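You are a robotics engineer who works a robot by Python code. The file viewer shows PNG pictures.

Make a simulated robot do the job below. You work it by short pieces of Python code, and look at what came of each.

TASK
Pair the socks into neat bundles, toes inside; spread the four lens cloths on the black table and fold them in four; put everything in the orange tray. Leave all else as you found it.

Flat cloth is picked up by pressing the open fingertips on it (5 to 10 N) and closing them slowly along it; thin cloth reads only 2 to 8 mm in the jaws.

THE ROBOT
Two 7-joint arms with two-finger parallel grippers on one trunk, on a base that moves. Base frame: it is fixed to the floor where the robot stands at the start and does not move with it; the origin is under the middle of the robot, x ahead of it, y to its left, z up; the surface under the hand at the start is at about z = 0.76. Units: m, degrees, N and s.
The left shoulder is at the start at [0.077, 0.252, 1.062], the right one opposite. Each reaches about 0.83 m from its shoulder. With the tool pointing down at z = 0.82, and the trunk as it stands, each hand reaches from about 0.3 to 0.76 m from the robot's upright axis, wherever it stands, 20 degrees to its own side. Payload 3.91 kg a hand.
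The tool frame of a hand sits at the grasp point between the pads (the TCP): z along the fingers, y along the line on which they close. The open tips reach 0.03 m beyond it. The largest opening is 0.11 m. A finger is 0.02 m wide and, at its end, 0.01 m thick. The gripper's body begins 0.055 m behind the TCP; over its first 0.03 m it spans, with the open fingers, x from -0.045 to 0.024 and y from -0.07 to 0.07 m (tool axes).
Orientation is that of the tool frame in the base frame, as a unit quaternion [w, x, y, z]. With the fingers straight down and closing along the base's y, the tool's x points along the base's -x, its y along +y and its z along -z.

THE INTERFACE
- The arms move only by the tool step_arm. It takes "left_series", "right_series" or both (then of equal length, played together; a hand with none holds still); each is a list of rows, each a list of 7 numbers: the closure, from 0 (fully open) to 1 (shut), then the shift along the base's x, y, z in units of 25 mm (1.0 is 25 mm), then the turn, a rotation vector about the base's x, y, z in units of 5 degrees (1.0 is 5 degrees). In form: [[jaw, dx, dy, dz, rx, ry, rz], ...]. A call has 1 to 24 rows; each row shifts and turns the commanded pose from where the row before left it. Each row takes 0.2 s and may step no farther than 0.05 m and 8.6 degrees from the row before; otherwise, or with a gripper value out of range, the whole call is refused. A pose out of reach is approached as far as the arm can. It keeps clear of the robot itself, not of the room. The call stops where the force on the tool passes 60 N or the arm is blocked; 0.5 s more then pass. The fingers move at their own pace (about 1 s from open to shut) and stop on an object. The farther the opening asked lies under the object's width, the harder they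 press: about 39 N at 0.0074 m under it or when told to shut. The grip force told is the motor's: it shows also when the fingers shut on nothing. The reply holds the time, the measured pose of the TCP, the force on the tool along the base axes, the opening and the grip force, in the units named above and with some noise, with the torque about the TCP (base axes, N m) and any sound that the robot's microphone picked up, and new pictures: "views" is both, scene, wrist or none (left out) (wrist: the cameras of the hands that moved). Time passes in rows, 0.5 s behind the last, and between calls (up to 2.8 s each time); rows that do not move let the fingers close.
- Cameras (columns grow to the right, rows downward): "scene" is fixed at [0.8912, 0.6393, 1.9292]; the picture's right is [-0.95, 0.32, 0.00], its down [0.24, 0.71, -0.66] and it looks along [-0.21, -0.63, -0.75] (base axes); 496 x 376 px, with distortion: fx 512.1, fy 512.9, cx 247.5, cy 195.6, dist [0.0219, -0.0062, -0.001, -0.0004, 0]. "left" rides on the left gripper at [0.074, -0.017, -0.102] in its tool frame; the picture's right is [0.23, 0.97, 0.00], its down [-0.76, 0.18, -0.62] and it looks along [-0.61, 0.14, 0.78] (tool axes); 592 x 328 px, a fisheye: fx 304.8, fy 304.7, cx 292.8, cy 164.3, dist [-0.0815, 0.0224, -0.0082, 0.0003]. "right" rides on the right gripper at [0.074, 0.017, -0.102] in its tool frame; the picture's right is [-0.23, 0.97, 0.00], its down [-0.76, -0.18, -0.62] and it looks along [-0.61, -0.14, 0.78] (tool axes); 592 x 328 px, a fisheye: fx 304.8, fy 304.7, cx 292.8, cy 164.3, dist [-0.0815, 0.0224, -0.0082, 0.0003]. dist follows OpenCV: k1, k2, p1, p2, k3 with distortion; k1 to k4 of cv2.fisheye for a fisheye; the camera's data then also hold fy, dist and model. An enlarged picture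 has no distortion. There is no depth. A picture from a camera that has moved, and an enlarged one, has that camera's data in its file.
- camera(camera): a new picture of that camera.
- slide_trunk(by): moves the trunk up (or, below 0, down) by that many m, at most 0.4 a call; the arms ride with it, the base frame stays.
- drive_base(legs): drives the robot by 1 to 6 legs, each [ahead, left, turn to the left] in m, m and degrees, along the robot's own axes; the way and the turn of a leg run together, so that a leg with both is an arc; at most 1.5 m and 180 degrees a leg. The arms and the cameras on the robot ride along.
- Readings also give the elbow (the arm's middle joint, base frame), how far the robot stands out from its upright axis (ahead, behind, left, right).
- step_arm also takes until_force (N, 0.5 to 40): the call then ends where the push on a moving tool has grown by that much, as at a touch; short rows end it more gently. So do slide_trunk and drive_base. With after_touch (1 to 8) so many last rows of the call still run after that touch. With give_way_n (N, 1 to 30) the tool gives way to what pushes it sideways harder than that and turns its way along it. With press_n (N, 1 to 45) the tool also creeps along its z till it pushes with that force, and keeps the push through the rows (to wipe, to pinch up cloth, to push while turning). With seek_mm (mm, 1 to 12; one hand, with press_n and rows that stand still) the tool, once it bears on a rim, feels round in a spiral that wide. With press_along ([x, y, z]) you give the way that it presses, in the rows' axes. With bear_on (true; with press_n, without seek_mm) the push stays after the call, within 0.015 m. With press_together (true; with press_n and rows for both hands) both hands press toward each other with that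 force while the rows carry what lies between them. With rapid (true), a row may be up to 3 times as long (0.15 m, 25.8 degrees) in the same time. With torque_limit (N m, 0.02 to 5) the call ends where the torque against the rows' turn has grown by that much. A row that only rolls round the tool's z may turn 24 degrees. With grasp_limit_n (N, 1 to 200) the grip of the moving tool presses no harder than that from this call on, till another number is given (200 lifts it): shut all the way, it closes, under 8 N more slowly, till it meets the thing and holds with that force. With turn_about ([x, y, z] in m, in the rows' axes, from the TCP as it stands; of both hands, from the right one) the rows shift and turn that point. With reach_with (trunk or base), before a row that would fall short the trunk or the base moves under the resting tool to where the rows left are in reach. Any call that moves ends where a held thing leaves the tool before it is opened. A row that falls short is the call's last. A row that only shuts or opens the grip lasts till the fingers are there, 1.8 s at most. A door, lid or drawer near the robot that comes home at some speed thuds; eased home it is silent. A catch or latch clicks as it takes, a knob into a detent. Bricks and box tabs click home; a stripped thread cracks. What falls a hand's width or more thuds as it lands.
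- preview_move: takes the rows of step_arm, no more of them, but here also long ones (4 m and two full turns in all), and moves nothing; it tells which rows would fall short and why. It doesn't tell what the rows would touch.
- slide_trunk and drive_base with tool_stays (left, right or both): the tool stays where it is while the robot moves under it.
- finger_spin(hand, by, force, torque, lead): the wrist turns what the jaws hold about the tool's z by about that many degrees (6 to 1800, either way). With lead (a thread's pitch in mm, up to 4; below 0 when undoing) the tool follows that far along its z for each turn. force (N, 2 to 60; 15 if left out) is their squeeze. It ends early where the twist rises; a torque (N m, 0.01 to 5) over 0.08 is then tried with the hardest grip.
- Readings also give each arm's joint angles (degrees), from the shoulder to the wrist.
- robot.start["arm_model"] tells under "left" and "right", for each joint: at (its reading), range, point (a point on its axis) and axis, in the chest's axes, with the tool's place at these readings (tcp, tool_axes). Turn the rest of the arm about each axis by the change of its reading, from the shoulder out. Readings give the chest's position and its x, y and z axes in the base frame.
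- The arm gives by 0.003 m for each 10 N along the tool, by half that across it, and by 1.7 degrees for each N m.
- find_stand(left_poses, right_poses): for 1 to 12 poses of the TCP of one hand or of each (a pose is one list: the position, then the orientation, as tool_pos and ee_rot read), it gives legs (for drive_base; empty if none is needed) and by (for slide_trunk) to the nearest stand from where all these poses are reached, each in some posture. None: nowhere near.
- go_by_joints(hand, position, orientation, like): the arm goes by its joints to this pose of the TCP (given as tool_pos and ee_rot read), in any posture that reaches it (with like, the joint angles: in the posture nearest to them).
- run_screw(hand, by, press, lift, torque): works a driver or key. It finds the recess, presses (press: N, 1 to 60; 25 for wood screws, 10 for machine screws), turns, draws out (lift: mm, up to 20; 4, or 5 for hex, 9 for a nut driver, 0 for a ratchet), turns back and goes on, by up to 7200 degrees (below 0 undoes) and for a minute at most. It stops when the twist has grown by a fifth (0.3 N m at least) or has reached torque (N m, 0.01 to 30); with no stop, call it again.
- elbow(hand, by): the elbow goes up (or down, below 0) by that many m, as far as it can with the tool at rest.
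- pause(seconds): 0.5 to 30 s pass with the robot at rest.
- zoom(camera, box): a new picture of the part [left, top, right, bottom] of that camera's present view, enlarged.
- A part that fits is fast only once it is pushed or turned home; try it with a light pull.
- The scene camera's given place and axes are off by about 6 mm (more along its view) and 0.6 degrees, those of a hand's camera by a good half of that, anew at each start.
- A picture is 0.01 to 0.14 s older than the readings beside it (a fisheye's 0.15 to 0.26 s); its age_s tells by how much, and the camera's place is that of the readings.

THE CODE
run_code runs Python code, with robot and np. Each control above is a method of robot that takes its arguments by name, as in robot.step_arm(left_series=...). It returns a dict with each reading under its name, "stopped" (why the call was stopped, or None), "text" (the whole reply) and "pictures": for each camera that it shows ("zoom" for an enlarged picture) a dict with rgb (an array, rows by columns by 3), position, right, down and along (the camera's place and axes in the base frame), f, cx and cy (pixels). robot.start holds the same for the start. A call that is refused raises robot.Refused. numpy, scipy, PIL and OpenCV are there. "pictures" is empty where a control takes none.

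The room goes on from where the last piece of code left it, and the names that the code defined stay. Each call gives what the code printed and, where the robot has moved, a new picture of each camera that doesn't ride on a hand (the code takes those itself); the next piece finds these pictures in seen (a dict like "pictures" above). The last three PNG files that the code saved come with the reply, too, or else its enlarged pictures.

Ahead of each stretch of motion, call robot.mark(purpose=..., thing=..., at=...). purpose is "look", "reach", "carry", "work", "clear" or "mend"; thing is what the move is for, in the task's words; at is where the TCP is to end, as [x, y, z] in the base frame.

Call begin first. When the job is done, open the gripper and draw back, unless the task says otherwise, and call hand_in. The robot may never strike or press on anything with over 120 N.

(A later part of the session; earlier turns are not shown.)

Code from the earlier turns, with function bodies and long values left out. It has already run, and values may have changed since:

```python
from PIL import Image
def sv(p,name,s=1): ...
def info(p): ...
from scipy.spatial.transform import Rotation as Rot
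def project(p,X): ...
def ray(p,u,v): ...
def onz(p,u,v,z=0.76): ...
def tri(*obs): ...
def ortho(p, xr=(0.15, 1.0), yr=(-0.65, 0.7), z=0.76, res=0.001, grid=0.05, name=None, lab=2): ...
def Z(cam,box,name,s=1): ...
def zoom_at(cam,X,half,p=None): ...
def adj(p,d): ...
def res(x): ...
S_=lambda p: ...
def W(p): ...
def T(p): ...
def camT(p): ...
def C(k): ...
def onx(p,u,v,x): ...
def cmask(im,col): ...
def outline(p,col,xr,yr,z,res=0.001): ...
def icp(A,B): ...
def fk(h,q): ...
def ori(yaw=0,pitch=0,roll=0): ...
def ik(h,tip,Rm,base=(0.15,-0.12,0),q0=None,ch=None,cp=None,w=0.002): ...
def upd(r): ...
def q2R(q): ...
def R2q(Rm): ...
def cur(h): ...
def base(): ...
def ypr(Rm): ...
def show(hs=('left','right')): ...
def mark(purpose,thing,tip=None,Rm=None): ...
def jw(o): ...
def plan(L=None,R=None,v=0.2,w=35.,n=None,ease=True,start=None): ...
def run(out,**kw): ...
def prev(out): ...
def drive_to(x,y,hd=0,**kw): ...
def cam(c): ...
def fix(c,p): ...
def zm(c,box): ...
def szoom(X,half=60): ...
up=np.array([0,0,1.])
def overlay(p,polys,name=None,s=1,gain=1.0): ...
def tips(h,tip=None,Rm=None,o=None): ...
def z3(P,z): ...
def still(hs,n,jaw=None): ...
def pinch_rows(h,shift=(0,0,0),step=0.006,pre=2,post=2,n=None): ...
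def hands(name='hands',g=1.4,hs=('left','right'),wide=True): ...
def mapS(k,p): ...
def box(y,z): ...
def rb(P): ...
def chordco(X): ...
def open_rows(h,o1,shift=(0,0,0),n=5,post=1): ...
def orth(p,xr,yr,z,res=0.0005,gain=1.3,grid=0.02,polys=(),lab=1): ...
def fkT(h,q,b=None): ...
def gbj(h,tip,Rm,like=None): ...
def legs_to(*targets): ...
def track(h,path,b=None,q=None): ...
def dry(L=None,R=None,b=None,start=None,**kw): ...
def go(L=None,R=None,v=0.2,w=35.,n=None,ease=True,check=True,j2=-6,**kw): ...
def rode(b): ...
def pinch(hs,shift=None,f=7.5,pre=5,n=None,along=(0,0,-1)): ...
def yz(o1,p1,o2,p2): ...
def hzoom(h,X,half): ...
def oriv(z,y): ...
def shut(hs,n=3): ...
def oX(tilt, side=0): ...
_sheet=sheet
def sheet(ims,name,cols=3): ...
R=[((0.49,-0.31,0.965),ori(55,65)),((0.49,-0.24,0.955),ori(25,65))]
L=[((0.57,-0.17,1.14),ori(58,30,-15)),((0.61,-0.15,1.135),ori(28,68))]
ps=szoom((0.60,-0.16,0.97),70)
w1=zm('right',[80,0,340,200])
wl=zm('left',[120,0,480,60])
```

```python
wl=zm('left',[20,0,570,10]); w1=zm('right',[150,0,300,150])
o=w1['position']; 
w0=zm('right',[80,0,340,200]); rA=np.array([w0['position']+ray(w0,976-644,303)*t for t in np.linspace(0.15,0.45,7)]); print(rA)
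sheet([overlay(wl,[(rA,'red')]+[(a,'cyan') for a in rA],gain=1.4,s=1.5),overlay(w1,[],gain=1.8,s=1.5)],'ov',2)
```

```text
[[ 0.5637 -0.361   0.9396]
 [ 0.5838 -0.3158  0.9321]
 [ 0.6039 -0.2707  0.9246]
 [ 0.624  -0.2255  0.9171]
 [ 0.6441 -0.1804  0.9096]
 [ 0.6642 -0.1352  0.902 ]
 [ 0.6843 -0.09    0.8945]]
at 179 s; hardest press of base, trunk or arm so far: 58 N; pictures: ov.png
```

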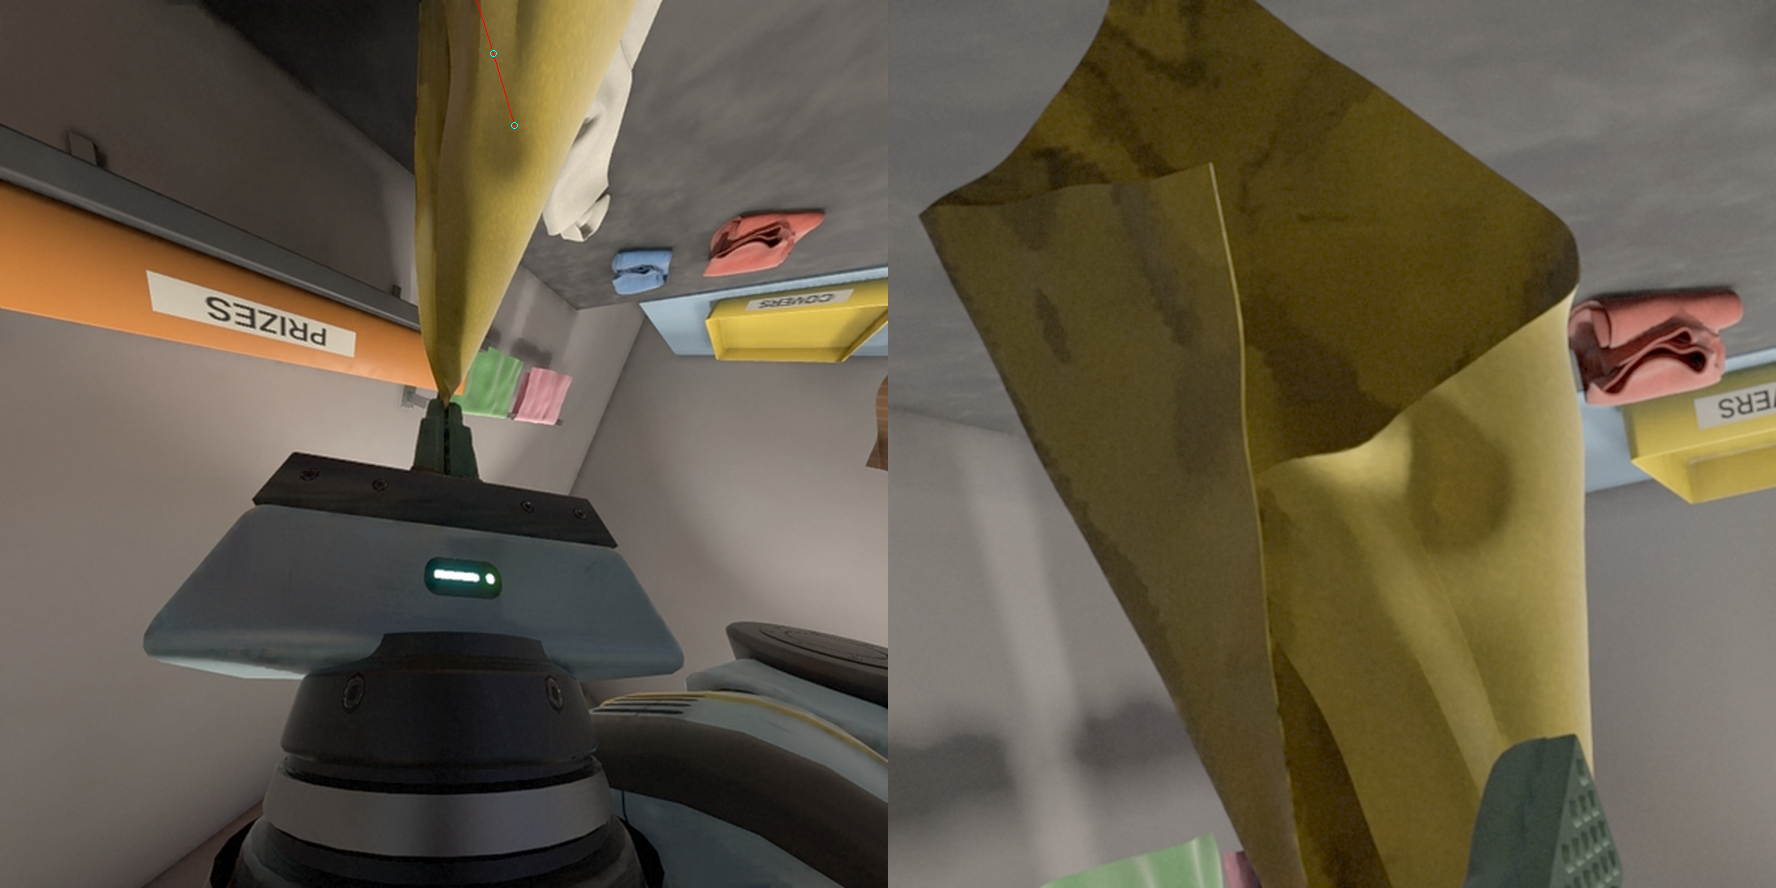

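```python
def body(tip,Rm,P,o=0.04):
    S=[]
    for a,b,r in[(P[1],P[3],0.055),(P[3],P[5],0.06)]:
        for t in np.linspace(0,1,7): S.append(np.r_[a+(b-a)*t,r])
    S.append(np.r_[P[3],0.068]); tcp=tip-0.03*Rm[:,2]
    for x,y,z,r in[(-0.01,-0.045,-0.075,0.035),(-0.01,0,-0.075,0.035),(-0.01,0.045,-0.075,0.035),(-0.01,-0.04,-0.11,0.035),(-0.01,0.04,-0.11,0.035),(0,0,-0.145,0.048),(0,0,-0.19,0.06),(0.076,0,-0.106,0.03),(0,o/2+.008,-0.02,0.014),(0,-o/2-.008,-0.02,0.014)]:
        S.append(np.r_[tcp+Rm@[x,y,z],r])
    return np.array(S)
BOX={'shelf':((0.70,-0.467,1.044),(0.98,-0.033,1.121)),'wall':((0.98,-2,0),(2,2,3)),'table':((0.385,-0.40,0.70),(0.98,0.58,0.762)),'rail':((0.875,0.0,1.15),(0.98,0.57,1.175))}
def bdist(S,bx):
    d=np.maximum(np.maximum(np.array(bx[0])-S[:,:3],S[:,:3]-np.array(bx[1])),0); return (np.linalg.norm(d,axis=1)-S[:,3]).min()
def dry(L=None,R=None,b=None,start=None,q=None,quiet=False,**kw):
    out,path=plan(L,R,start=start,**kw); B={}; end={}; qe={}
    for h in('left','right'):
        if h in path: pp=path[h]
        else:
            p_,R_=start[h] if start else cur(h); N=len(next(iter(path.values()))[0]); pp=(np.tile(p_,(N,1)),Rot.from_matrix([R_]*N))
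        Q,E,PP=track(h,pp,b,None if q is None else q[h]); B[h]=[body(t,r,P) for t,r,P in zip(pp[0],pp[1].as_matrix(),PP)]
        end[h]=(pp[0][-1],pp[1][-1].as_matrix()); qe[h]=Q[-1]
        if h in path and not quiet:
            cl={k:round(float(min(bdist(S,bx) for S in B[h])),3) for k,bx in BOX.items()}
            print(h,'n',len(out[h]),'err',E.max().round(4),'min',Q.min(0).round().astype(int).tolist(),'max',Q.max(0).round().astype(int).tolist(),'elb',PP[-1,3].round(2),{k:v for k,v in cl.items() if v<0.06 and not(k=='table' and v>0.012)})
    hh=min((np.linalg.norm(a[:,None,:3]-c[None,:,:3],axis=2)-a[:,None,3]-c[None,:,3]).min() for a,c in zip(B['left'],B['right']))
    if not quiet: print('   hand-hand',round(float(hh),3))
    return dict(start=end,q=qe)
def oY(tilt,side=0):  # closing along x', camera on the left
    return Rot.from_euler('y',-tilt,degrees=True).as_matrix()@Rot.from_euler('x',side,degrees=True).as_matrix()@ori(-90)
Rz=lambda a: Rot.from_euler('z',a,degrees=True).as_matrix()
for b in[(0.026,-0.19,0),(0.05,-0.08,-18),(0.07,-0.02,-28)]:
    print('=====',b)
    s0=rode(b)
    st=dry(L=[((0.60,-0.10,1.0),Rz(25)@oY(20,-45))],R=[((0.60,-0.38,1.0),oX(20,10))],b=b,start=s0)
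    st=dry(L=[((0.67,-0.10,0.98),Rz(20)@oY(35,-40)),((0.43,-0.10,0.775),Rz(20)@oY(20,-35))],R=[((0.67,-0.38,0.98),oX(40,10)),((0.43,-0.38,0.775),oX(20,10))],b=b,**st)
    print(' fold y')
    st=dry(L=[((0.55,-0.05,0.85),ori(0,15)),((0.635,-0.10,0.77),ori(0,20))],R=[((0.43,-0.25,0.85),ori(30)),((0.43,-0.10,0.77),ori(0,5))],b=b,**st)
    st=dry(L=[((0.635,-0.24,0.88),ori(0,30)),((0.635,-0.36,0.775),ori(0,25,15))],R=[((0.43,-0.24,0.88),ori(0,5)),((0.43,-0.36,0.775),ori(0,5,15))],b=b,**st)
```

```text
===== (0.026, -0.19, 0)
left n 16 err 0.0055 min [157, 3, -135, 96, -128, 20, -170] max [170, 44, -104, 123, -90, 105, -70] elb [0.31 0.24 1.25] {}
right n 16 err 0.0001 min [98, 45, -75, 103, 88, -89, -57] max [130, 62, -58, 107, 133, -60, -33] elb [ 0.36 -0.66  1.1 ] {'shelf': 0.059}
   hand-hand 0.162
left n 17 err 0.0092 min [132, 24, -145, 105, -158, 10, -170] max [170, 42, -130, 143, -90, 51, -128] elb [0.36 0.27 1.09] {'shelf': 0.027}
right n 17 err 0.0002 min [104, 44, -90, 101, 53, -89, -36] max [130, 61, -75, 142, 88, -73, -7] elb [ 0.28 -0.72  1.  ] {'shelf': 0.024}
   hand-hand 0.242
 fold y
left n 18 err 0.0048 min [132, 19, -130, 91, -158, 51, -128] max [146, 44, -116, 144, -94, 67, -101] elb [0.42 0.15 1.1 ] {}
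right n 18 err 0.0002 min [104, -1, -90, 98, 53, -100, -7] max [114, 61, -80, 142, 86, -75, 98] elb [ 0.42 -0.41  0.98] {}
   hand-hand 0.006
left n 11 err 0.17 min [100, -17, -119, 36, -160, 59, -105] max [140, 19, -60, 91, -95, 107, -94] elb [ 0.41 -0.06  1.11] {}
right n 11 err 0.0001 min [94, -1, -88, 98, 70, -104, 72] max [115, 56, -73, 132, 85, -79, 99] elb [ 0.29 -0.7   0.97] {}
   hand-hand -0.011
===== (0.05, -0.08, -18)
left n 13 err 0.0001 min [159, 3, -116, 96, -125, 50, -146] max [160, 54, -104, 132, -112, 105, -70] elb [0.45 0.32 1.18] {}
right n 13 err 0.0001 min [98, 32, -77, 87, 91, -86, -57] max [130, 62, -58, 107, 133, -60, -50] elb [ 0.28 -0.58  1.11] {'shelf': 0.059}
   hand-hand 0.162
left n 17 err 0.0369 min [124, 32, -123, 122, -154, 48, -155] max [160, 54, -116, 143, -112, 74, -111] elb [0.53 0.19 1.05] {'shelf': 0.027}
right n 17 err 0.0002 min [107, 30, -89, 84, 65, -86, -56] max [130, 56, -77, 129, 91, -65, -34] elb [ 0.16 -0.65  1.01] {'shelf': 0.024}
   hand-hand 0.242
 fold y
left n 18 err 0.0465 min [124, 32, -123, 105, -154, 74, -111] max [134, 45, -103, 143, -102, 84, -80] elb [0.53 0.2  1.06] {}
right n 18 err 0.0001 min [107, -2, -91, 103, 65, -97, -34] max [117, 56, -83, 130, 87, -67, 87] elb [ 0.36 -0.41  0.99] {}
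   hand-hand 0.006
left n 11 err 0.0793 min [117, -17, -110, 38, -115, 75, -95] max [132, 33, -99, 105, -105, 89, -81] elb [ 0.45 -0.07  0.98] {}
right n 11 err 0.0 min [100, -2, -91, 103, 72, -99, 49] max [118, 48, -76, 121, 86, -79, 87] elb [ 0.19 -0.63  0.98] {}
   hand-hand -0.002
===== (0.07, -0.02, -28)
left n 12 err 0.0 min [160, 3, -114, 96, -122, 60, -134] max [161, 57, -104, 138, -116, 105, -70] elb [0.53 0.32 1.18] {}
right n 12 err 0.0002 min [98, 23, -77, 75, 94, -85, -66] max [130, 62, -58, 107, 133, -60, -54] elb [ 0.25 -0.52  1.11] {'shelf': 0.059}
   hand-hand 0.162
left n 17 err 0.0491 min [122, 20, -122, 130, -147, 59, -146] max [161, 57, -114, 141, -116, 90, -96] elb [0.58 0.09 1.04] {'shelf': 0.027}
right n 17 err 0.0002 min [108, 21, -88, 72, 72, -85, -69] max [130, 51, -77, 120, 94, -63, -49] elb [ 0.11 -0.6   1.01] {'shelf': 0.024}
   hand-hand 0.242
 fold y
left n 18 err 0.0596 min [116, 20, -121, 111, -147, 85, -96] max [125, 47, -92, 141, -104, 97, -69] elb [0.59 0.2  1.03] {}
right n 18 err 0.0001 min [108, -2, -93, 105, 72, -95, -49] max [118, 51, -84, 121, 88, -65, 79] elb [ 0.32 -0.4   0.99] {}
   hand-hand 0.006
left n 11 err 0.0173 min [112, -21, -98, 29, -125, 85, -98] max [126, 39, -90, 111, -113, 96, -76] elb [ 0.45 -0.1   1.01] {}
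right n 11 err 0.0 min [103, -2, -93, 105, 73, -97, 35] max [119, 43, -78, 116, 87, -79, 79] elb [ 0.15 -0.58  0.98] {}
   hand-hand -0.002
at 179 s; hardest press of base, trunk or arm so far: 58 N; pictures: none, as the robot has not moved
```

```python
wA=w1
mark('reach','yellow lens cloth',(0.63,-0.19,0.85),ori(58,58))
R=[((0.555,-0.275,0.885),ori(58,58))]
dry(R=R); go(R=R,v=0.15,w=40); show(['right'])
w1=zm('right',[170,0,430,200])
rB=np.array([wA['position']+ray(wA,323/1.5,163/1.5)*t for t in np.linspace(0.25,0.45,5)]); print(rB)
sheet([overlay(w1,[(rB,'red')],gain=1.7,s=1.5),overlay(szoom((0.62,-0.16,0.86),45),[(rB,'red')],s=1.6)],'ov',2)
```

```text
right n 7 err 0.0001 min [98, 56, -78, 107, 66, -60, -57] max [103, 62, -58, 123, 133, -34, 14] elb [ 0.3 -0.7  1. ] {}
   hand-hand 0.128
t 180.9 stopped None base [ 0.026 -0.19   0.164]
  right tip [ 0.5551 -0.2748  0.8854] ypr [57.3 58.1  0.6] F [-0.6 -0.3  0.4] open 0.0324 grip 0.0 q [101, 56, -76, 124, 66, -36, 15] elb [ 0.31 -0.7   0.99]
  > right joints allow a turn about the tool's z of: [210.0, -310.0]
  > hardest press of base, trunk or arm so far: 58 N
  > stops so far: 1
[[ 0.5875 -0.2764  0.8786]
 [ 0.6043 -0.2323  0.8619]
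 [ 0.6211 -0.1883  0.8452]
 [ 0.6379 -0.1443  0.8285]
 [ 0.6547 -0.1002  0.8118]]
at 182 s; hardest press of base, trunk or arm so far: 58 N; pictures: scene, ov.png
```

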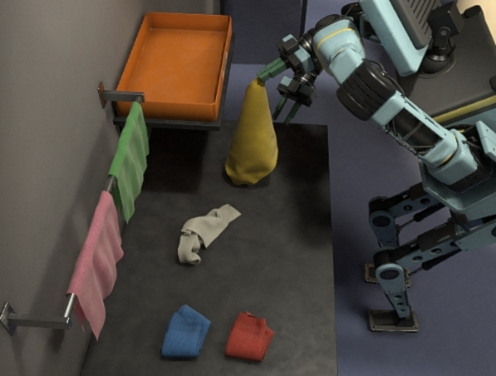

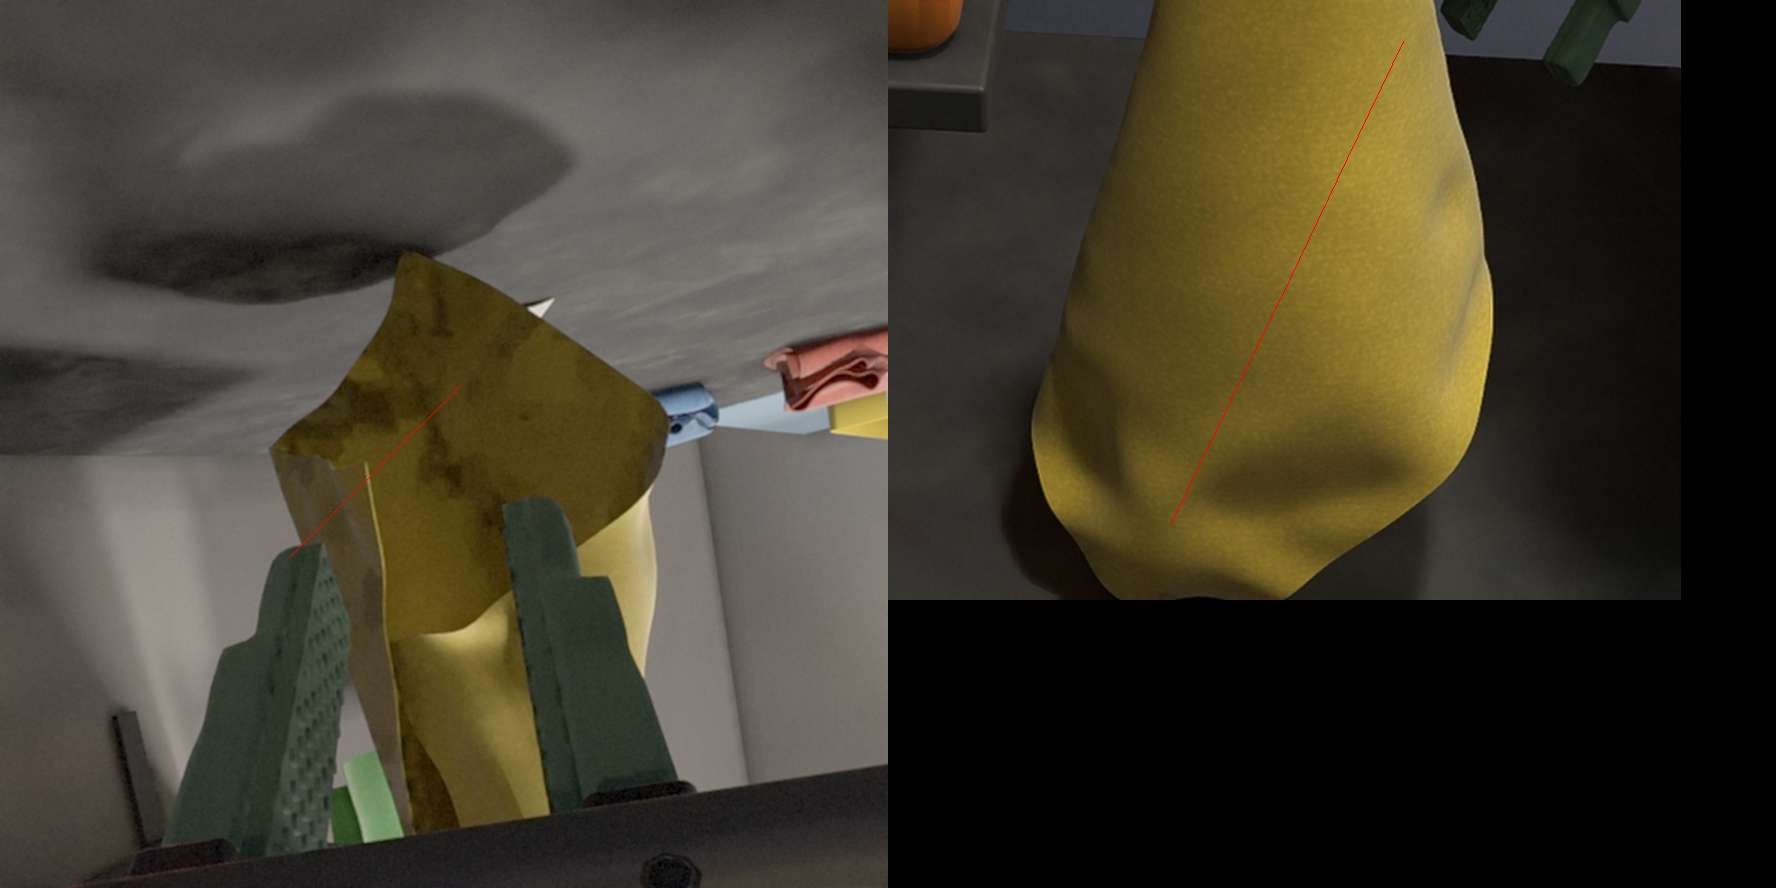

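```python
Cn,e=tri((wA,323/1.5,163/1.5),(w1,367/1.5,462/1.5)); print(Cn,e,np.linalg.norm(Cn-cur('left')[0]))
print('bend',tri((wA,33/1.5,213/1.5),(w1,272/1.5,447/1.5)))
print('edge up',tri((wA,353/1.5,340/1.5),(w1,384/1.5,590/1.5)))
print('bottom',tri((w0,952-644,105),(w1,403/1.5,251/1.5)))
print(wA['position'],w1['position'])
```

```text
[ 0.6105 -0.2181  0.8549] [0.0016, 0.0016] 0.2874551825223793
bend (array([ 0.7033, -0.1638,  0.827 ]), [0.0026, 0.0026])
edge up (array([ 0.6116, -0.2218,  0.8888]), [0.0001, 0.0001])
bottom (array([ 0.6414, -0.1392,  0.7725]), [0.0021, 0.0021])
[ 0.5035 -0.4965  0.9621] [ 0.46   -0.3944  0.8901]
at 182 s; hardest press of base, trunk or arm so far: 58 N; pictures: none, as the robot has not moved
```

```python
oG=ori(43,62); g=np.array([0.628,-0.203,0.855])
R=[(g-oG[:,2]*0.05,oG),(g,oG)]
dry(R=R); go(R=R,v=0.08,w=40); show(['right'])
w1=zm('right',[210,40,390,190]); overlay(w1,[],'ov',gain=1.7,s=1.3)
```

```text
right n 6 err 0.0001 min [93, 36, -76, 112, 32, -47, 14] max [101, 56, -71, 124, 66, -36, 42] elb [ 0.36 -0.61  0.93] {}
   hand-hand 0.102
t 183.7 stopped None base [ 0.026 -0.19   0.164]
  right tip [ 0.6282 -0.2032  0.8538] ypr [43.3 61.8 -0. ] F [-0.7 -0.3  0.3] open 0.0324 grip 0.1 q [93, 36, -72, 112, 33, -45, 40] elb [ 0.36 -0.62  0.93]
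  > right joints allow a turn about the tool's z of: [200.0, -310.0]
  > hardest press of base, trunk or arm so far: 58 N
  > stops so far: 1
at 184 s; hardest press of base, trunk or arm so far: 58 N; pictures: scene, ov.png
```

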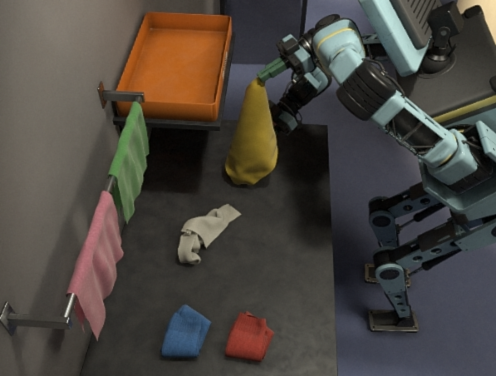

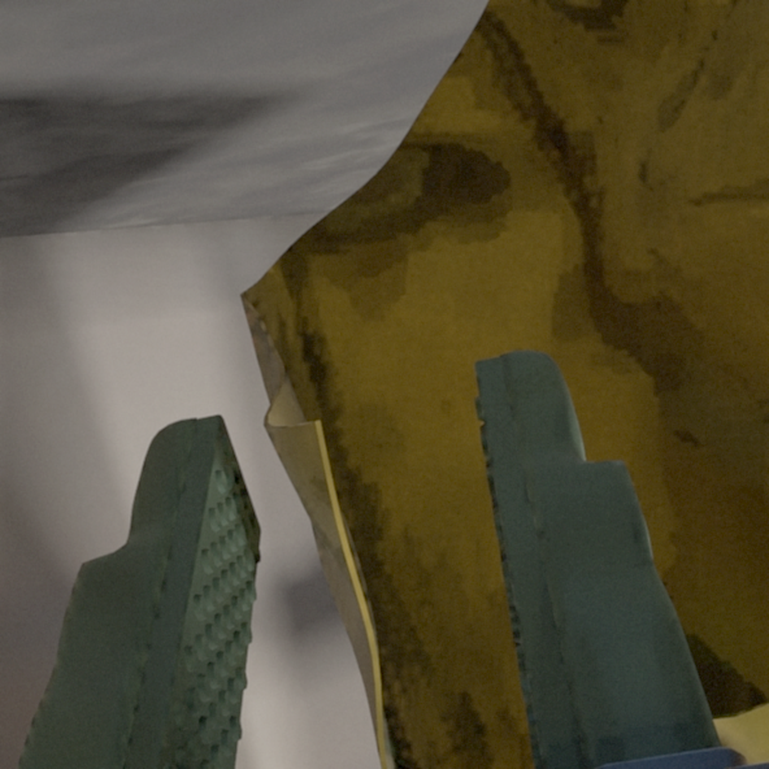

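```python
wB=zm('right',[170,0,430,200])
def intool(h,X): p,Rm=cur(h); return (np.asarray(X)-p)@Rm
print(project(w1,Cn)*1.3)
X,e=tri((wA,323/1.5,163/1.5),(w1,319/1.3,421/1.3)); print(X,e,intool('right',X))
print([intool('right',w1['position']+ray(w1,319/1.3,421/1.3)*t).round(4).tolist() for t in(0.11,0.12,0.13,0.14)])
```

```text
[349.3734 454.351 ]
[ 0.6112 -0.2185  0.8534] [0.0033, 0.0033] [ 0.0112  0.0005 -0.02  ]
[[0.0232, 0.0015, -0.0363], [0.0185, 0.0001, -0.0276], [0.0137, -0.0013, -0.0189], [0.0089, -0.0026, -0.0103]]
at 184 s; hardest press of base, trunk or arm so far: 58 N; pictures: 359_zoom.png
```

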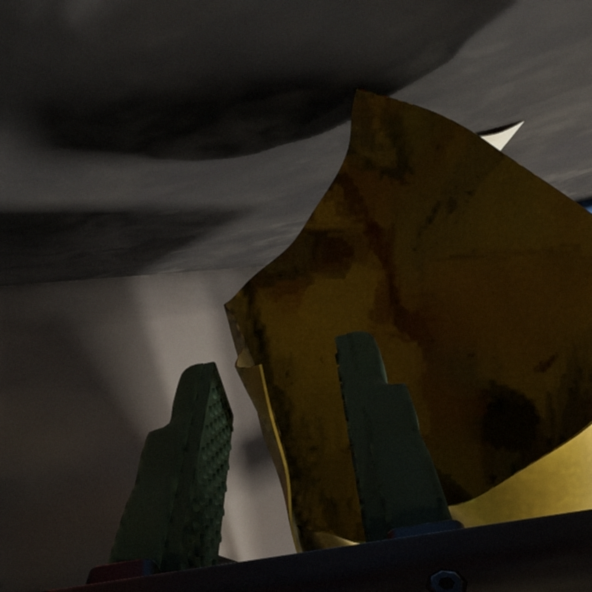

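```python
shut(['right'],2); show(['right'])
for b in[(0.026,-0.19,0),(-0.02,-0.19,-6)]:
  for ya in(25,35):
    print('=====',b,ya)
    st=dry(L=[((0.60,-0.14,1.125),ori(0,62)),((0.60,-0.11,1.09),ori(-30,52)),((0.61,-0.09,1.04),Rz(ya)@oY(10,-42))],R=[((0.61,-0.27,0.90),ori(60,52)),((0.60,-0.34,0.98),ori(75,35)),((0.61,-0.37,1.04),oX(25,10))],b=b,start=rode(b))
    st=dry(L=[((0.685,-0.09,0.985),Rz(ya)@oY(25,-40)),((0.45,-0.09,0.775),Rz(ya)@oY(0,-32))],R=[((0.685,-0.37,0.985),oX(45,10)),((0.45,-0.37,0.775),oX(22,10))],b=b,**st)
```

```text
t 184.7 stopped None base [ 0.026 -0.19   0.164]
  right tip [ 0.6282 -0.2032  0.8537] ypr [43.5 61.8 -0.1] F [-0.7 -0.4  0.3] open 0.0019 grip 38.7 q [93, 36, -72, 112, 33, -45, 40] elb [ 0.36 -0.62  0.93]
  > right joints allow a turn about the tool's z of: [200.0, -310.0]
  > hardest press of base, trunk or arm so far: 58 N
  > stops so far: 1
===== (0.026, -0.19, 0) 25
left n 16 err 0.1459 min [148, 3, -137, 96, -119, 36, -164] max [170, 49, -96, 117, -83, 105, -70] elb [0.28 0.34 1.13] {'shelf': 0.056}
right n 16 err 0.0001 min [92, 36, -81, 96, 33, -85, -33] max [138, 49, -72, 112, 107, -39, 40] elb [ 0.35 -0.65  1.14] {'shelf': 0.036}
   hand-hand 0.104
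left n 16 err 0.1816 min [143, 21, -147, 101, -123, 3, -172] max [170, 49, -134, 132, -81, 36, -140] elb [0.36 0.27 1.13] {'shelf': -0.001}
right n 16 err 0.0001 min [112, 43, -98, 101, 52, -85, -34] max [138, 57, -81, 139, 90, -66, -4] elb [ 0.3  -0.71  1.02] {'shelf': 0.016}
   hand-hand 0.241
===== (0.026, -0.19, 0) 35
left n 16 err 0.0002 min [147, 3, -104, 96, -119, 54, -171] max [161, 45, -97, 117, -86, 105, -70] elb [0.34 0.27 1.17] {}
right n 16 err 0.0001 min [92, 36, -81, 96, 33, -85, -33] max [138, 49, -72, 112, 108, -39, 40] elb [ 0.35 -0.65  1.14] {'shelf': 0.036}
   hand-hand 0.104
left n 16 err 0.0024 min [133, 34, -124, 100, -130, 37, -172] max [154, 46, -97, 135, -86, 54, -130] elb [0.35 0.28 1.09] {'shelf': 0.008}
right n 16 err 0.0001 min [112, 43, -98, 101, 52, -85, -34] max [138, 57, -81, 139, 90, -66, -4] elb [ 0.3  -0.71  1.02] {'shelf': 0.016}
   hand-hand 0.224
===== (-0.02, -0.19, -6) 25
left n 16 err 0.1192 min [144, 3, -128, 96, -121, 43, -170] max [170, 54, -93, 114, -83, 105, -70] elb [0.29 0.31 1.11] {'shelf': 0.056}
right n 16 err 0.0001 min [92, 29, -86, 75, 33, -80, -43] max [139, 37, -72, 111, 110, -36, 40] elb [ 0.3  -0.62  1.15] {'shelf': 0.037}
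   hand-hand 0.104
left n 16 err 0.1822 min [148, 25, -147, 96, -118, 5, -170] max [170, 54, -130, 128, -81, 41, -145] elb [0.34 0.25 1.15] {'shelf': -0.001}
right n 16 err 0.0001 min [118, 29, -101, 81, 59, -80, -44] max [139, 45, -86, 125, 92, -58, -11] elb [ 0.26 -0.69  1.04] {'shelf': 0.016}
   hand-hand 0.241
===== (-0.02, -0.19, -6) 35
left n 16 err 0.0159 min [149, 3, -104, 96, -121, 53, -167] max [160, 50, -100, 114, -88, 105, -70] elb [0.32 0.26 1.17] {}
right n 16 err 0.0001 min [92, 29, -86, 75, 33, -80, -43] max [139, 37, -72, 111, 110, -36, 40] elb [ 0.3  -0.62  1.15] {'shelf': 0.037}
   hand-hand 0.104
left n 16 err 0.0179 min [144, 29, -142, 97, -130, 24, -172] max [165, 49, -103, 131, -86, 53, -126] elb [0.34 0.26 1.13] {'shelf': 0.008}
right n 16 err 0.0001 min [117, 29, -101, 81, 59, -80, -44] max [139, 45, -86, 125, 92, -58, -11] elb [ 0.26 -0.69  1.04] {'shelf': 0.016}
   hand-hand 0.224
at 185 s; hardest press of base, trunk or arm so far: 58 N; pictures: scene
```

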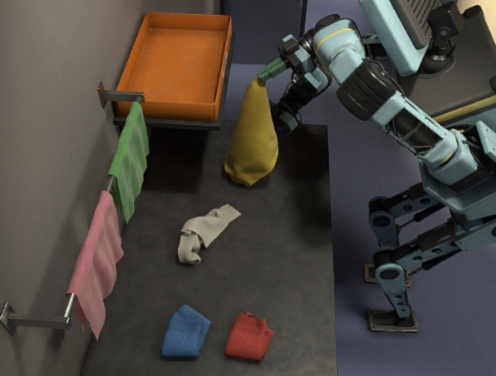

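```python
mark('work','yellow lens cloth',(0.59,-0.37,1.03),oX(28,10))
L=[((0.595,-0.14,1.125),ori(0,62)),((0.59,-0.11,1.085),ori(-28,52)),((0.59,-0.09,1.03),Rz(40)@oY(10,-42))]
R=[((0.61,-0.27,0.90),ori(60,52)),((0.595,-0.34,0.975),ori(75,35)),((0.59,-0.37,1.03),oX(28,10))]
dry(L=L,R=R); go(L=L,R=R,v=0.14,w=38); show()
ps=szoom((0.59,-0.23,0.92),70); w1=zm('right',[120,0,480,200]); wl=zm('left',[120,0,480,200])
sheet([overlay(w,[],gain=1.4,s=s_) for w,s_ in((wl,1),(w1,1),(ps,1.3))],'ov',3)
```

```text
left n 16 err 0.0001 min [149, 3, -104, 96, -119, 55, -159] max [161, 45, -97, 119, -93, 105, -70] elb [0.33 0.28 1.17] {}
right n 16 err 0.0001 min [92, 36, -81, 98, 33, -84, -28] max [138, 50, -72, 112, 107, -39, 40] elb [ 0.34 -0.67  1.13] {'shelf': 0.042}
   hand-hand 0.104
t 188.2 stopped None base [ 0.026 -0.19   0.164]
  left tip [ 0.5894 -0.089   1.0307] ypr [-59.1  41.2  13.5] F [2.  1.1 3. ] open 0.0016 grip 39.3 q [141, 46, -89, 115, -96, 61, -159] elb [0.34 0.28 1.14]
  right tip [ 0.5898 -0.3695  1.0309] ypr [ 94.9   8.7 -28.7] F [-0.5 -0.2 -0.1] open 0.0019 grip 39.0 q [137, 47, -79, 111, 86, -85, -28] elb [ 0.35 -0.67  1.13]
  > left joints allow a turn about the tool's z of: [10.0, -330.0]
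  > right joints allow a turn about the tool's z of: [200.0, -140.0]
  > hardest press of base, trunk or arm so far: 58 N
  > stops so far: 1
at 190 s; hardest press of base, trunk or arm so far: 58 N; pictures: scene, ov.png
```

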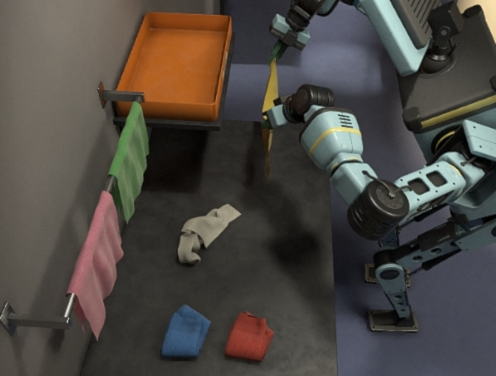

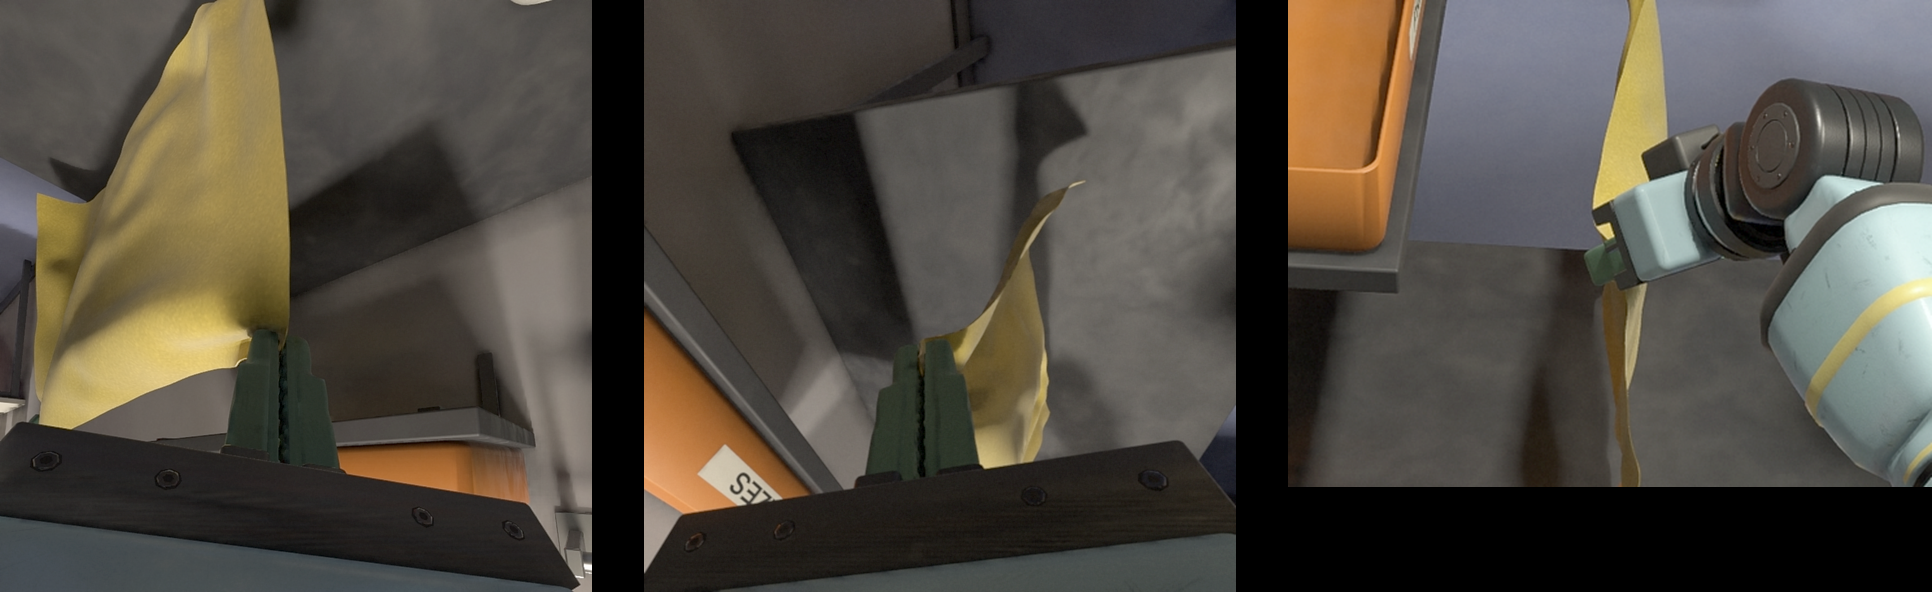

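```python
print('right bottom',tri((wl,37,195),(w1,441,181)))
wl2=zm('left',[100,0,500,40]); ps=szoom((0.59,-0.15,0.85),50)
sheet([overlay(wl2,[(np.array([cur('left')[0],cur('right')[0]]),'red')],gain=1.4,s=1.4),overlay(ps,[],s=1.6)],'ov',2)
for u,v in[(130,390),(190,372)]: print(onx(wl,u,v,0.59))
```

```text
right bottom (array([ 0.5639, -0.3578,  0.8246]), [0.0014, 0.0014])
[ 0.59   -0.2147  1.0277]
[ 0.59   -0.1507  1.0275]
at 191 s; hardest press of base, trunk or arm so far: 58 N; pictures: ov.png
```

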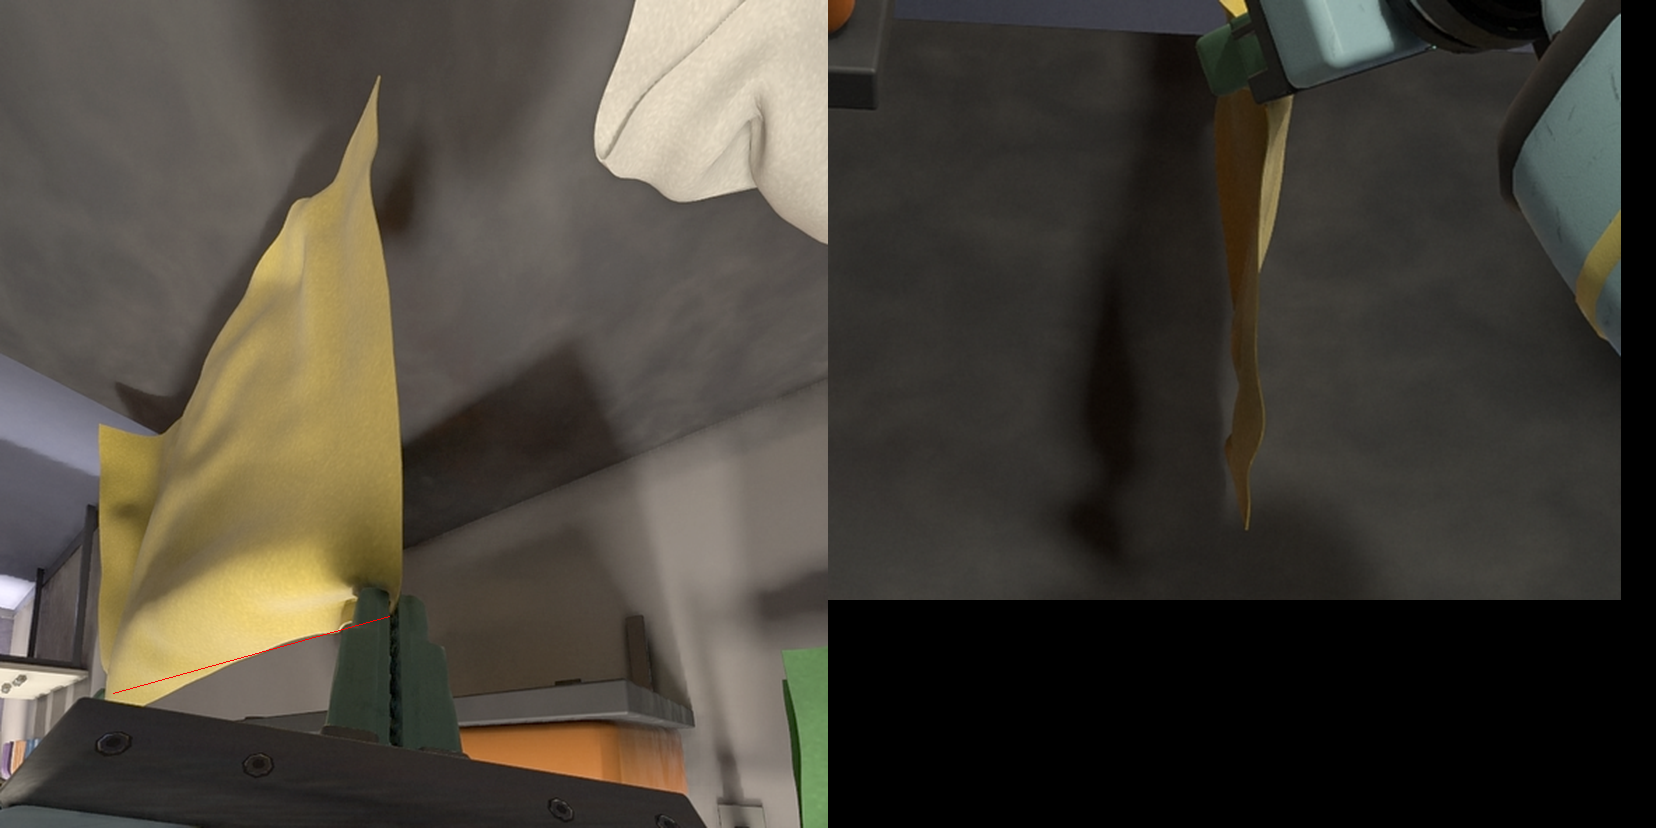

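```python
print('left bottom',tri((wl2,379/1.4,75/1.4),(ps,(1247-828)/1.6,529/1.6)))
for u,v in[(333,182),(297,200),(250,285),(200,370),(165,433)]: print(onx(wl2,u/1.4,v/1.4,0.592))
```

```text
left bottom (array([ 0.5789, -0.0798,  0.8062]), [0.0033, 0.0033])
[ 0.592  -0.1205  0.8064]
[ 0.592  -0.1487  0.7883]
[ 0.592  -0.1931  0.8045]
[ 0.592  -0.2534  0.822 ]
[ 0.592  -0.3065  0.8406]
at 191 s; hardest press of base, trunk or arm so far: 58 N; pictures: none, as the robot has not moved
```

```python
yl,yr=-0.084,-0.372
ptsL=[(0.668,1.0,22),(0.655,0.972,22),(0.605,0.952,18),(0.50,0.86,8),(0.43,0.779,-2)]
ptsR=[(0.675,0.99,46),(0.660,0.958,44),(0.612,0.938,38),(0.51,0.848,28),(0.443,0.774,20)]
L=[((x,yl,z),Rz(42)@oY(t,s_)) for (x,z,t),s_ in zip(ptsL,(-42,-42,-40,-36,-32))]
R=[((x,yr,z),oX(t,10)) for x,z,t in ptsR]
dry(L=L,R=R);
```

```text
left n 13 err 0.0 min [116, 40, -105, 104, -132, 56, -164] max [141, 52, -89, 140, -96, 61, -129] elb [0.33 0.31 1.03] {'shelf': 0.031}
right n 13 err 0.0 min [110, 45, -96, 105, 54, -85, -32] max [136, 58, -79, 139, 86, -67, -5] elb [ 0.3  -0.71  1.02] {'shelf': 0.027}
   hand-hand 0.225
at 191 s; hardest press of base, trunk or arm so far: 58 N; pictures: none, as the robot has not moved
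```

```python
mark('work','yellow lens cloth',(0.443,yr,0.774),oX(20,10))
go(L=L,R=R,v=0.13); show()
ps=szoom((0.54,-0.23,0.77),70); w1=zm('right',[60,0,480,200]); wl=zm('left',[100,0,520,200])
sheet([overlay(w,[],gain=1.4,s=s_) for w,s_ in((wl,1),(w1,1),(ps,1.3))],'ov',3)
```

```text
t 194.9 stopped None base [ 0.026 -0.19   0.164]
  left tip [ 0.4298 -0.0852  0.7787] ypr [-46.6  31.6  -2.7] F [1.6 0.7 2.1] open 0.0016 grip 38.9 q [117, 52, -106, 140, -131, 56, -128] elb [0.33 0.31 1.03]
  right tip [ 0.4431 -0.3723  0.7733] ypr [ 93.3   9.4 -20.3] F [-0.4 -0.1 -0.3] open 0.0019 grip 38.7 q [110, 58, -96, 140, 54, -73, -4] elb [ 0.3  -0.71  1.02]
  > left joints allow a turn about the tool's z of: [80.0, -360.0]
  > right joints allow a turn about the tool's z of: [210.0, -190.0]
  > hardest press of base, trunk or arm so far: 58 N
  > stops so far: 1
at 195 s; hardest press of base, trunk or arm so far: 58 N; pictures: scene, ov.png
```

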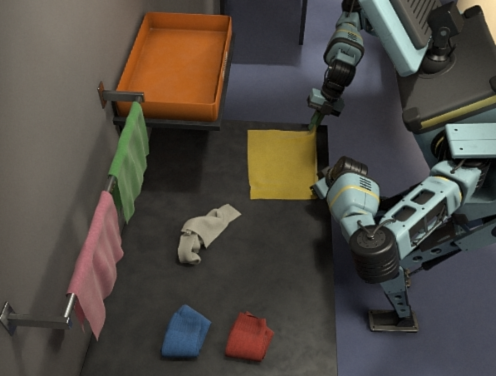

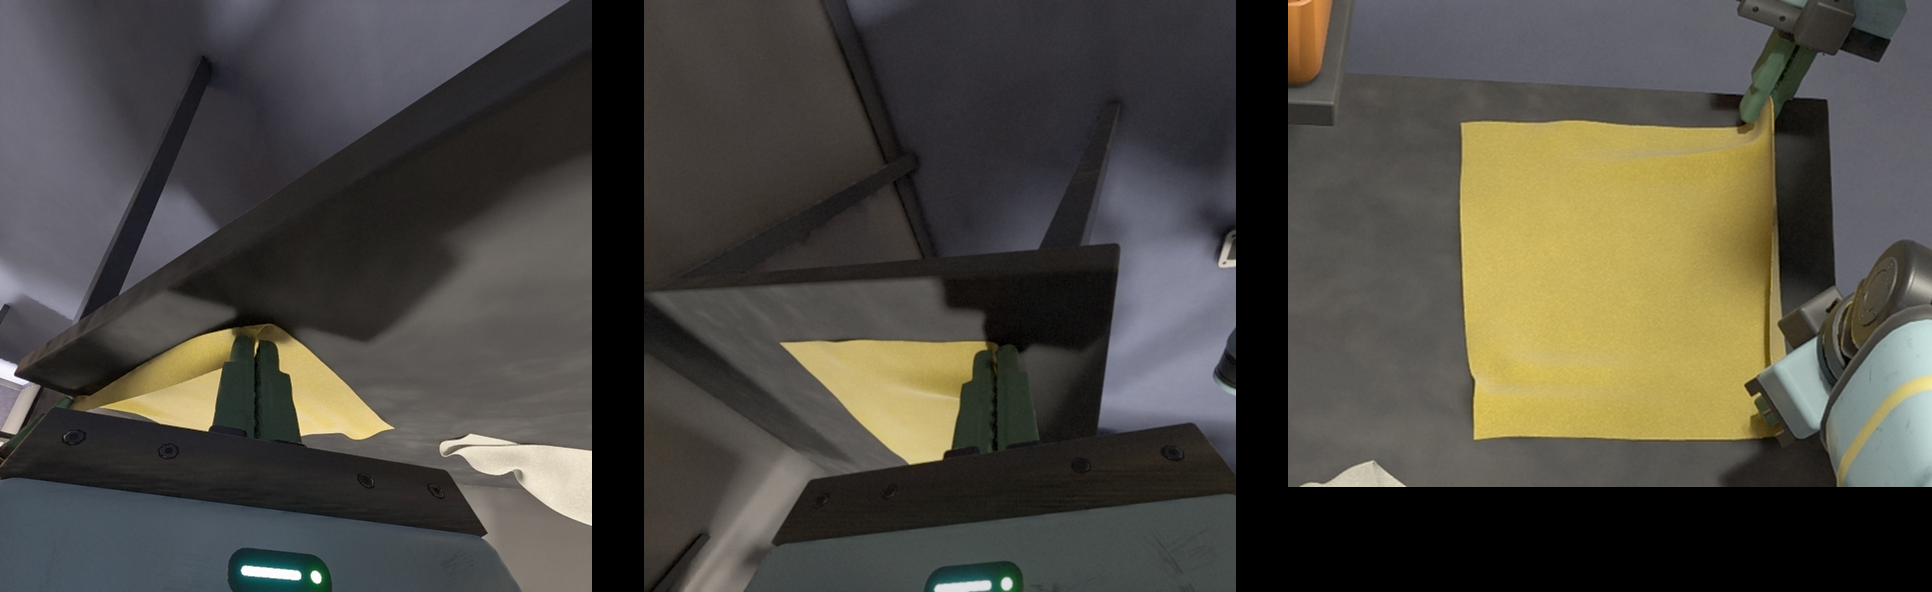

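```python
ps=szoom((0.54,-0.23,0.77),70)
cFL=onz(ps,(1474-1288)/1.3,439/1.3,0.764); cFR=onz(ps,(1461-1288)/1.3,123/1.3,0.764); print(cFL,cFR)
pL,pR=cur('left')[0],cur('right')[0]; oL=cur('left')[1]
mark('clear','yellow lens cloth',(0.42,-0.372,0.83))
L=[((pL[0]-0.003,pL[1],0.776),ori(-46,28,0),0.014),((pL[0]-0.03,pL[1],0.7745),ori(-46,24,0)),((pL[0]-0.028,pL[1],0.81),ori(-35,15,0))]
R=[((pR[0]-0.003,pR[1],0.7685),oX(10,8),0.014),((pR[0]-0.032,pR[1],0.7655),oX(2,5)),((pR[0]-0.03,pR[1],0.80),oX(2,5))]
go(L=L,R=R,v=0.06)
gL=cFL+[-0.02,-0.012,0]; gR=cFR+[-0.02,0.012,0]
mark('reach','yellow lens cloth',gR,oX(12,5))
L=[((0.50,-0.085,0.85),ori(25,10,0),0.034),(gL+up*0.04,oX(14,-8))]
R=[((0.50,-0.37,0.84),oX(8,5),0.034),(gR+up*0.036,oX(14,5))]
dry(L=L,R=R); go(L=L,R=R,v=0.18,w=42); show()
ps=szoom((0.54,-0.23,0.77),70); w1=zm('right',[120,0,480,200]); wl=zm('left',[120,0,480,200])
sheet([orth(ps,(0.38,0.70),(-0.42,-0.03),0.764,res=0.0006),orth(wl,(0.56,0.70),(-0.16,-0.02),0.7655,res=0.00025,polys=[(t,'red') for t in tips('left')],grid=0.01,lab=2),orth(w1,(0.56,0.70),(-0.43,-0.29),0.761,res=0.00025,polys=[(t,'red') for t in tips('right')],grid=0.01,lab=2)],'ov',3)
```

```text
[ 0.6228 -0.0509  0.764 ] [ 0.6549 -0.3544  0.764 ]
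left n 21 err 0.0001 min [116, 30, -100, 100, -111, 74, -113] max [127, 40, -90, 140, -97, 90, -25] elb [0.39 0.23 1.03] {}
right n 21 err 0.0002 min [117, 35, -93, 92, 76, -83, -31] max [121, 53, -90, 134, 84, -74, -9] elb [ 0.39 -0.61  1.04] {}
   hand-hand 0.16
t 201.2 stopped None base [ 0.026 -0.19   0.164]
  left tip [ 0.6041 -0.0633  0.8039] ypr [ 87.7  -8.  -14. ] F [0.5 0.2 1.2] open 0.0335 grip 0.1 q [116, 36, -90, 100, -104, 74, -26] elb [0.39 0.23 1.03]
  right tip [ 0.6353 -0.3428  0.7998] ypr [ 91.6   4.7 -13.8] F [-0.4  0.1 -0.1] open 0.0346 grip 0.0 q [118, 35, -92, 93, 77, -75, -31] elb [ 0.4  -0.61  1.04]
  > left joints allow a turn about the tool's z of: [150.0, -200.0]
  > right joints allow a turn about the tool's z of: [210.0, -140.0]
  > hardest press of base, trunk or arm so far: 58 N
  > stops so far: 1
at 201 s; hardest press of base, trunk or arm so far: 58 N; pictures: scene, ov.png
```

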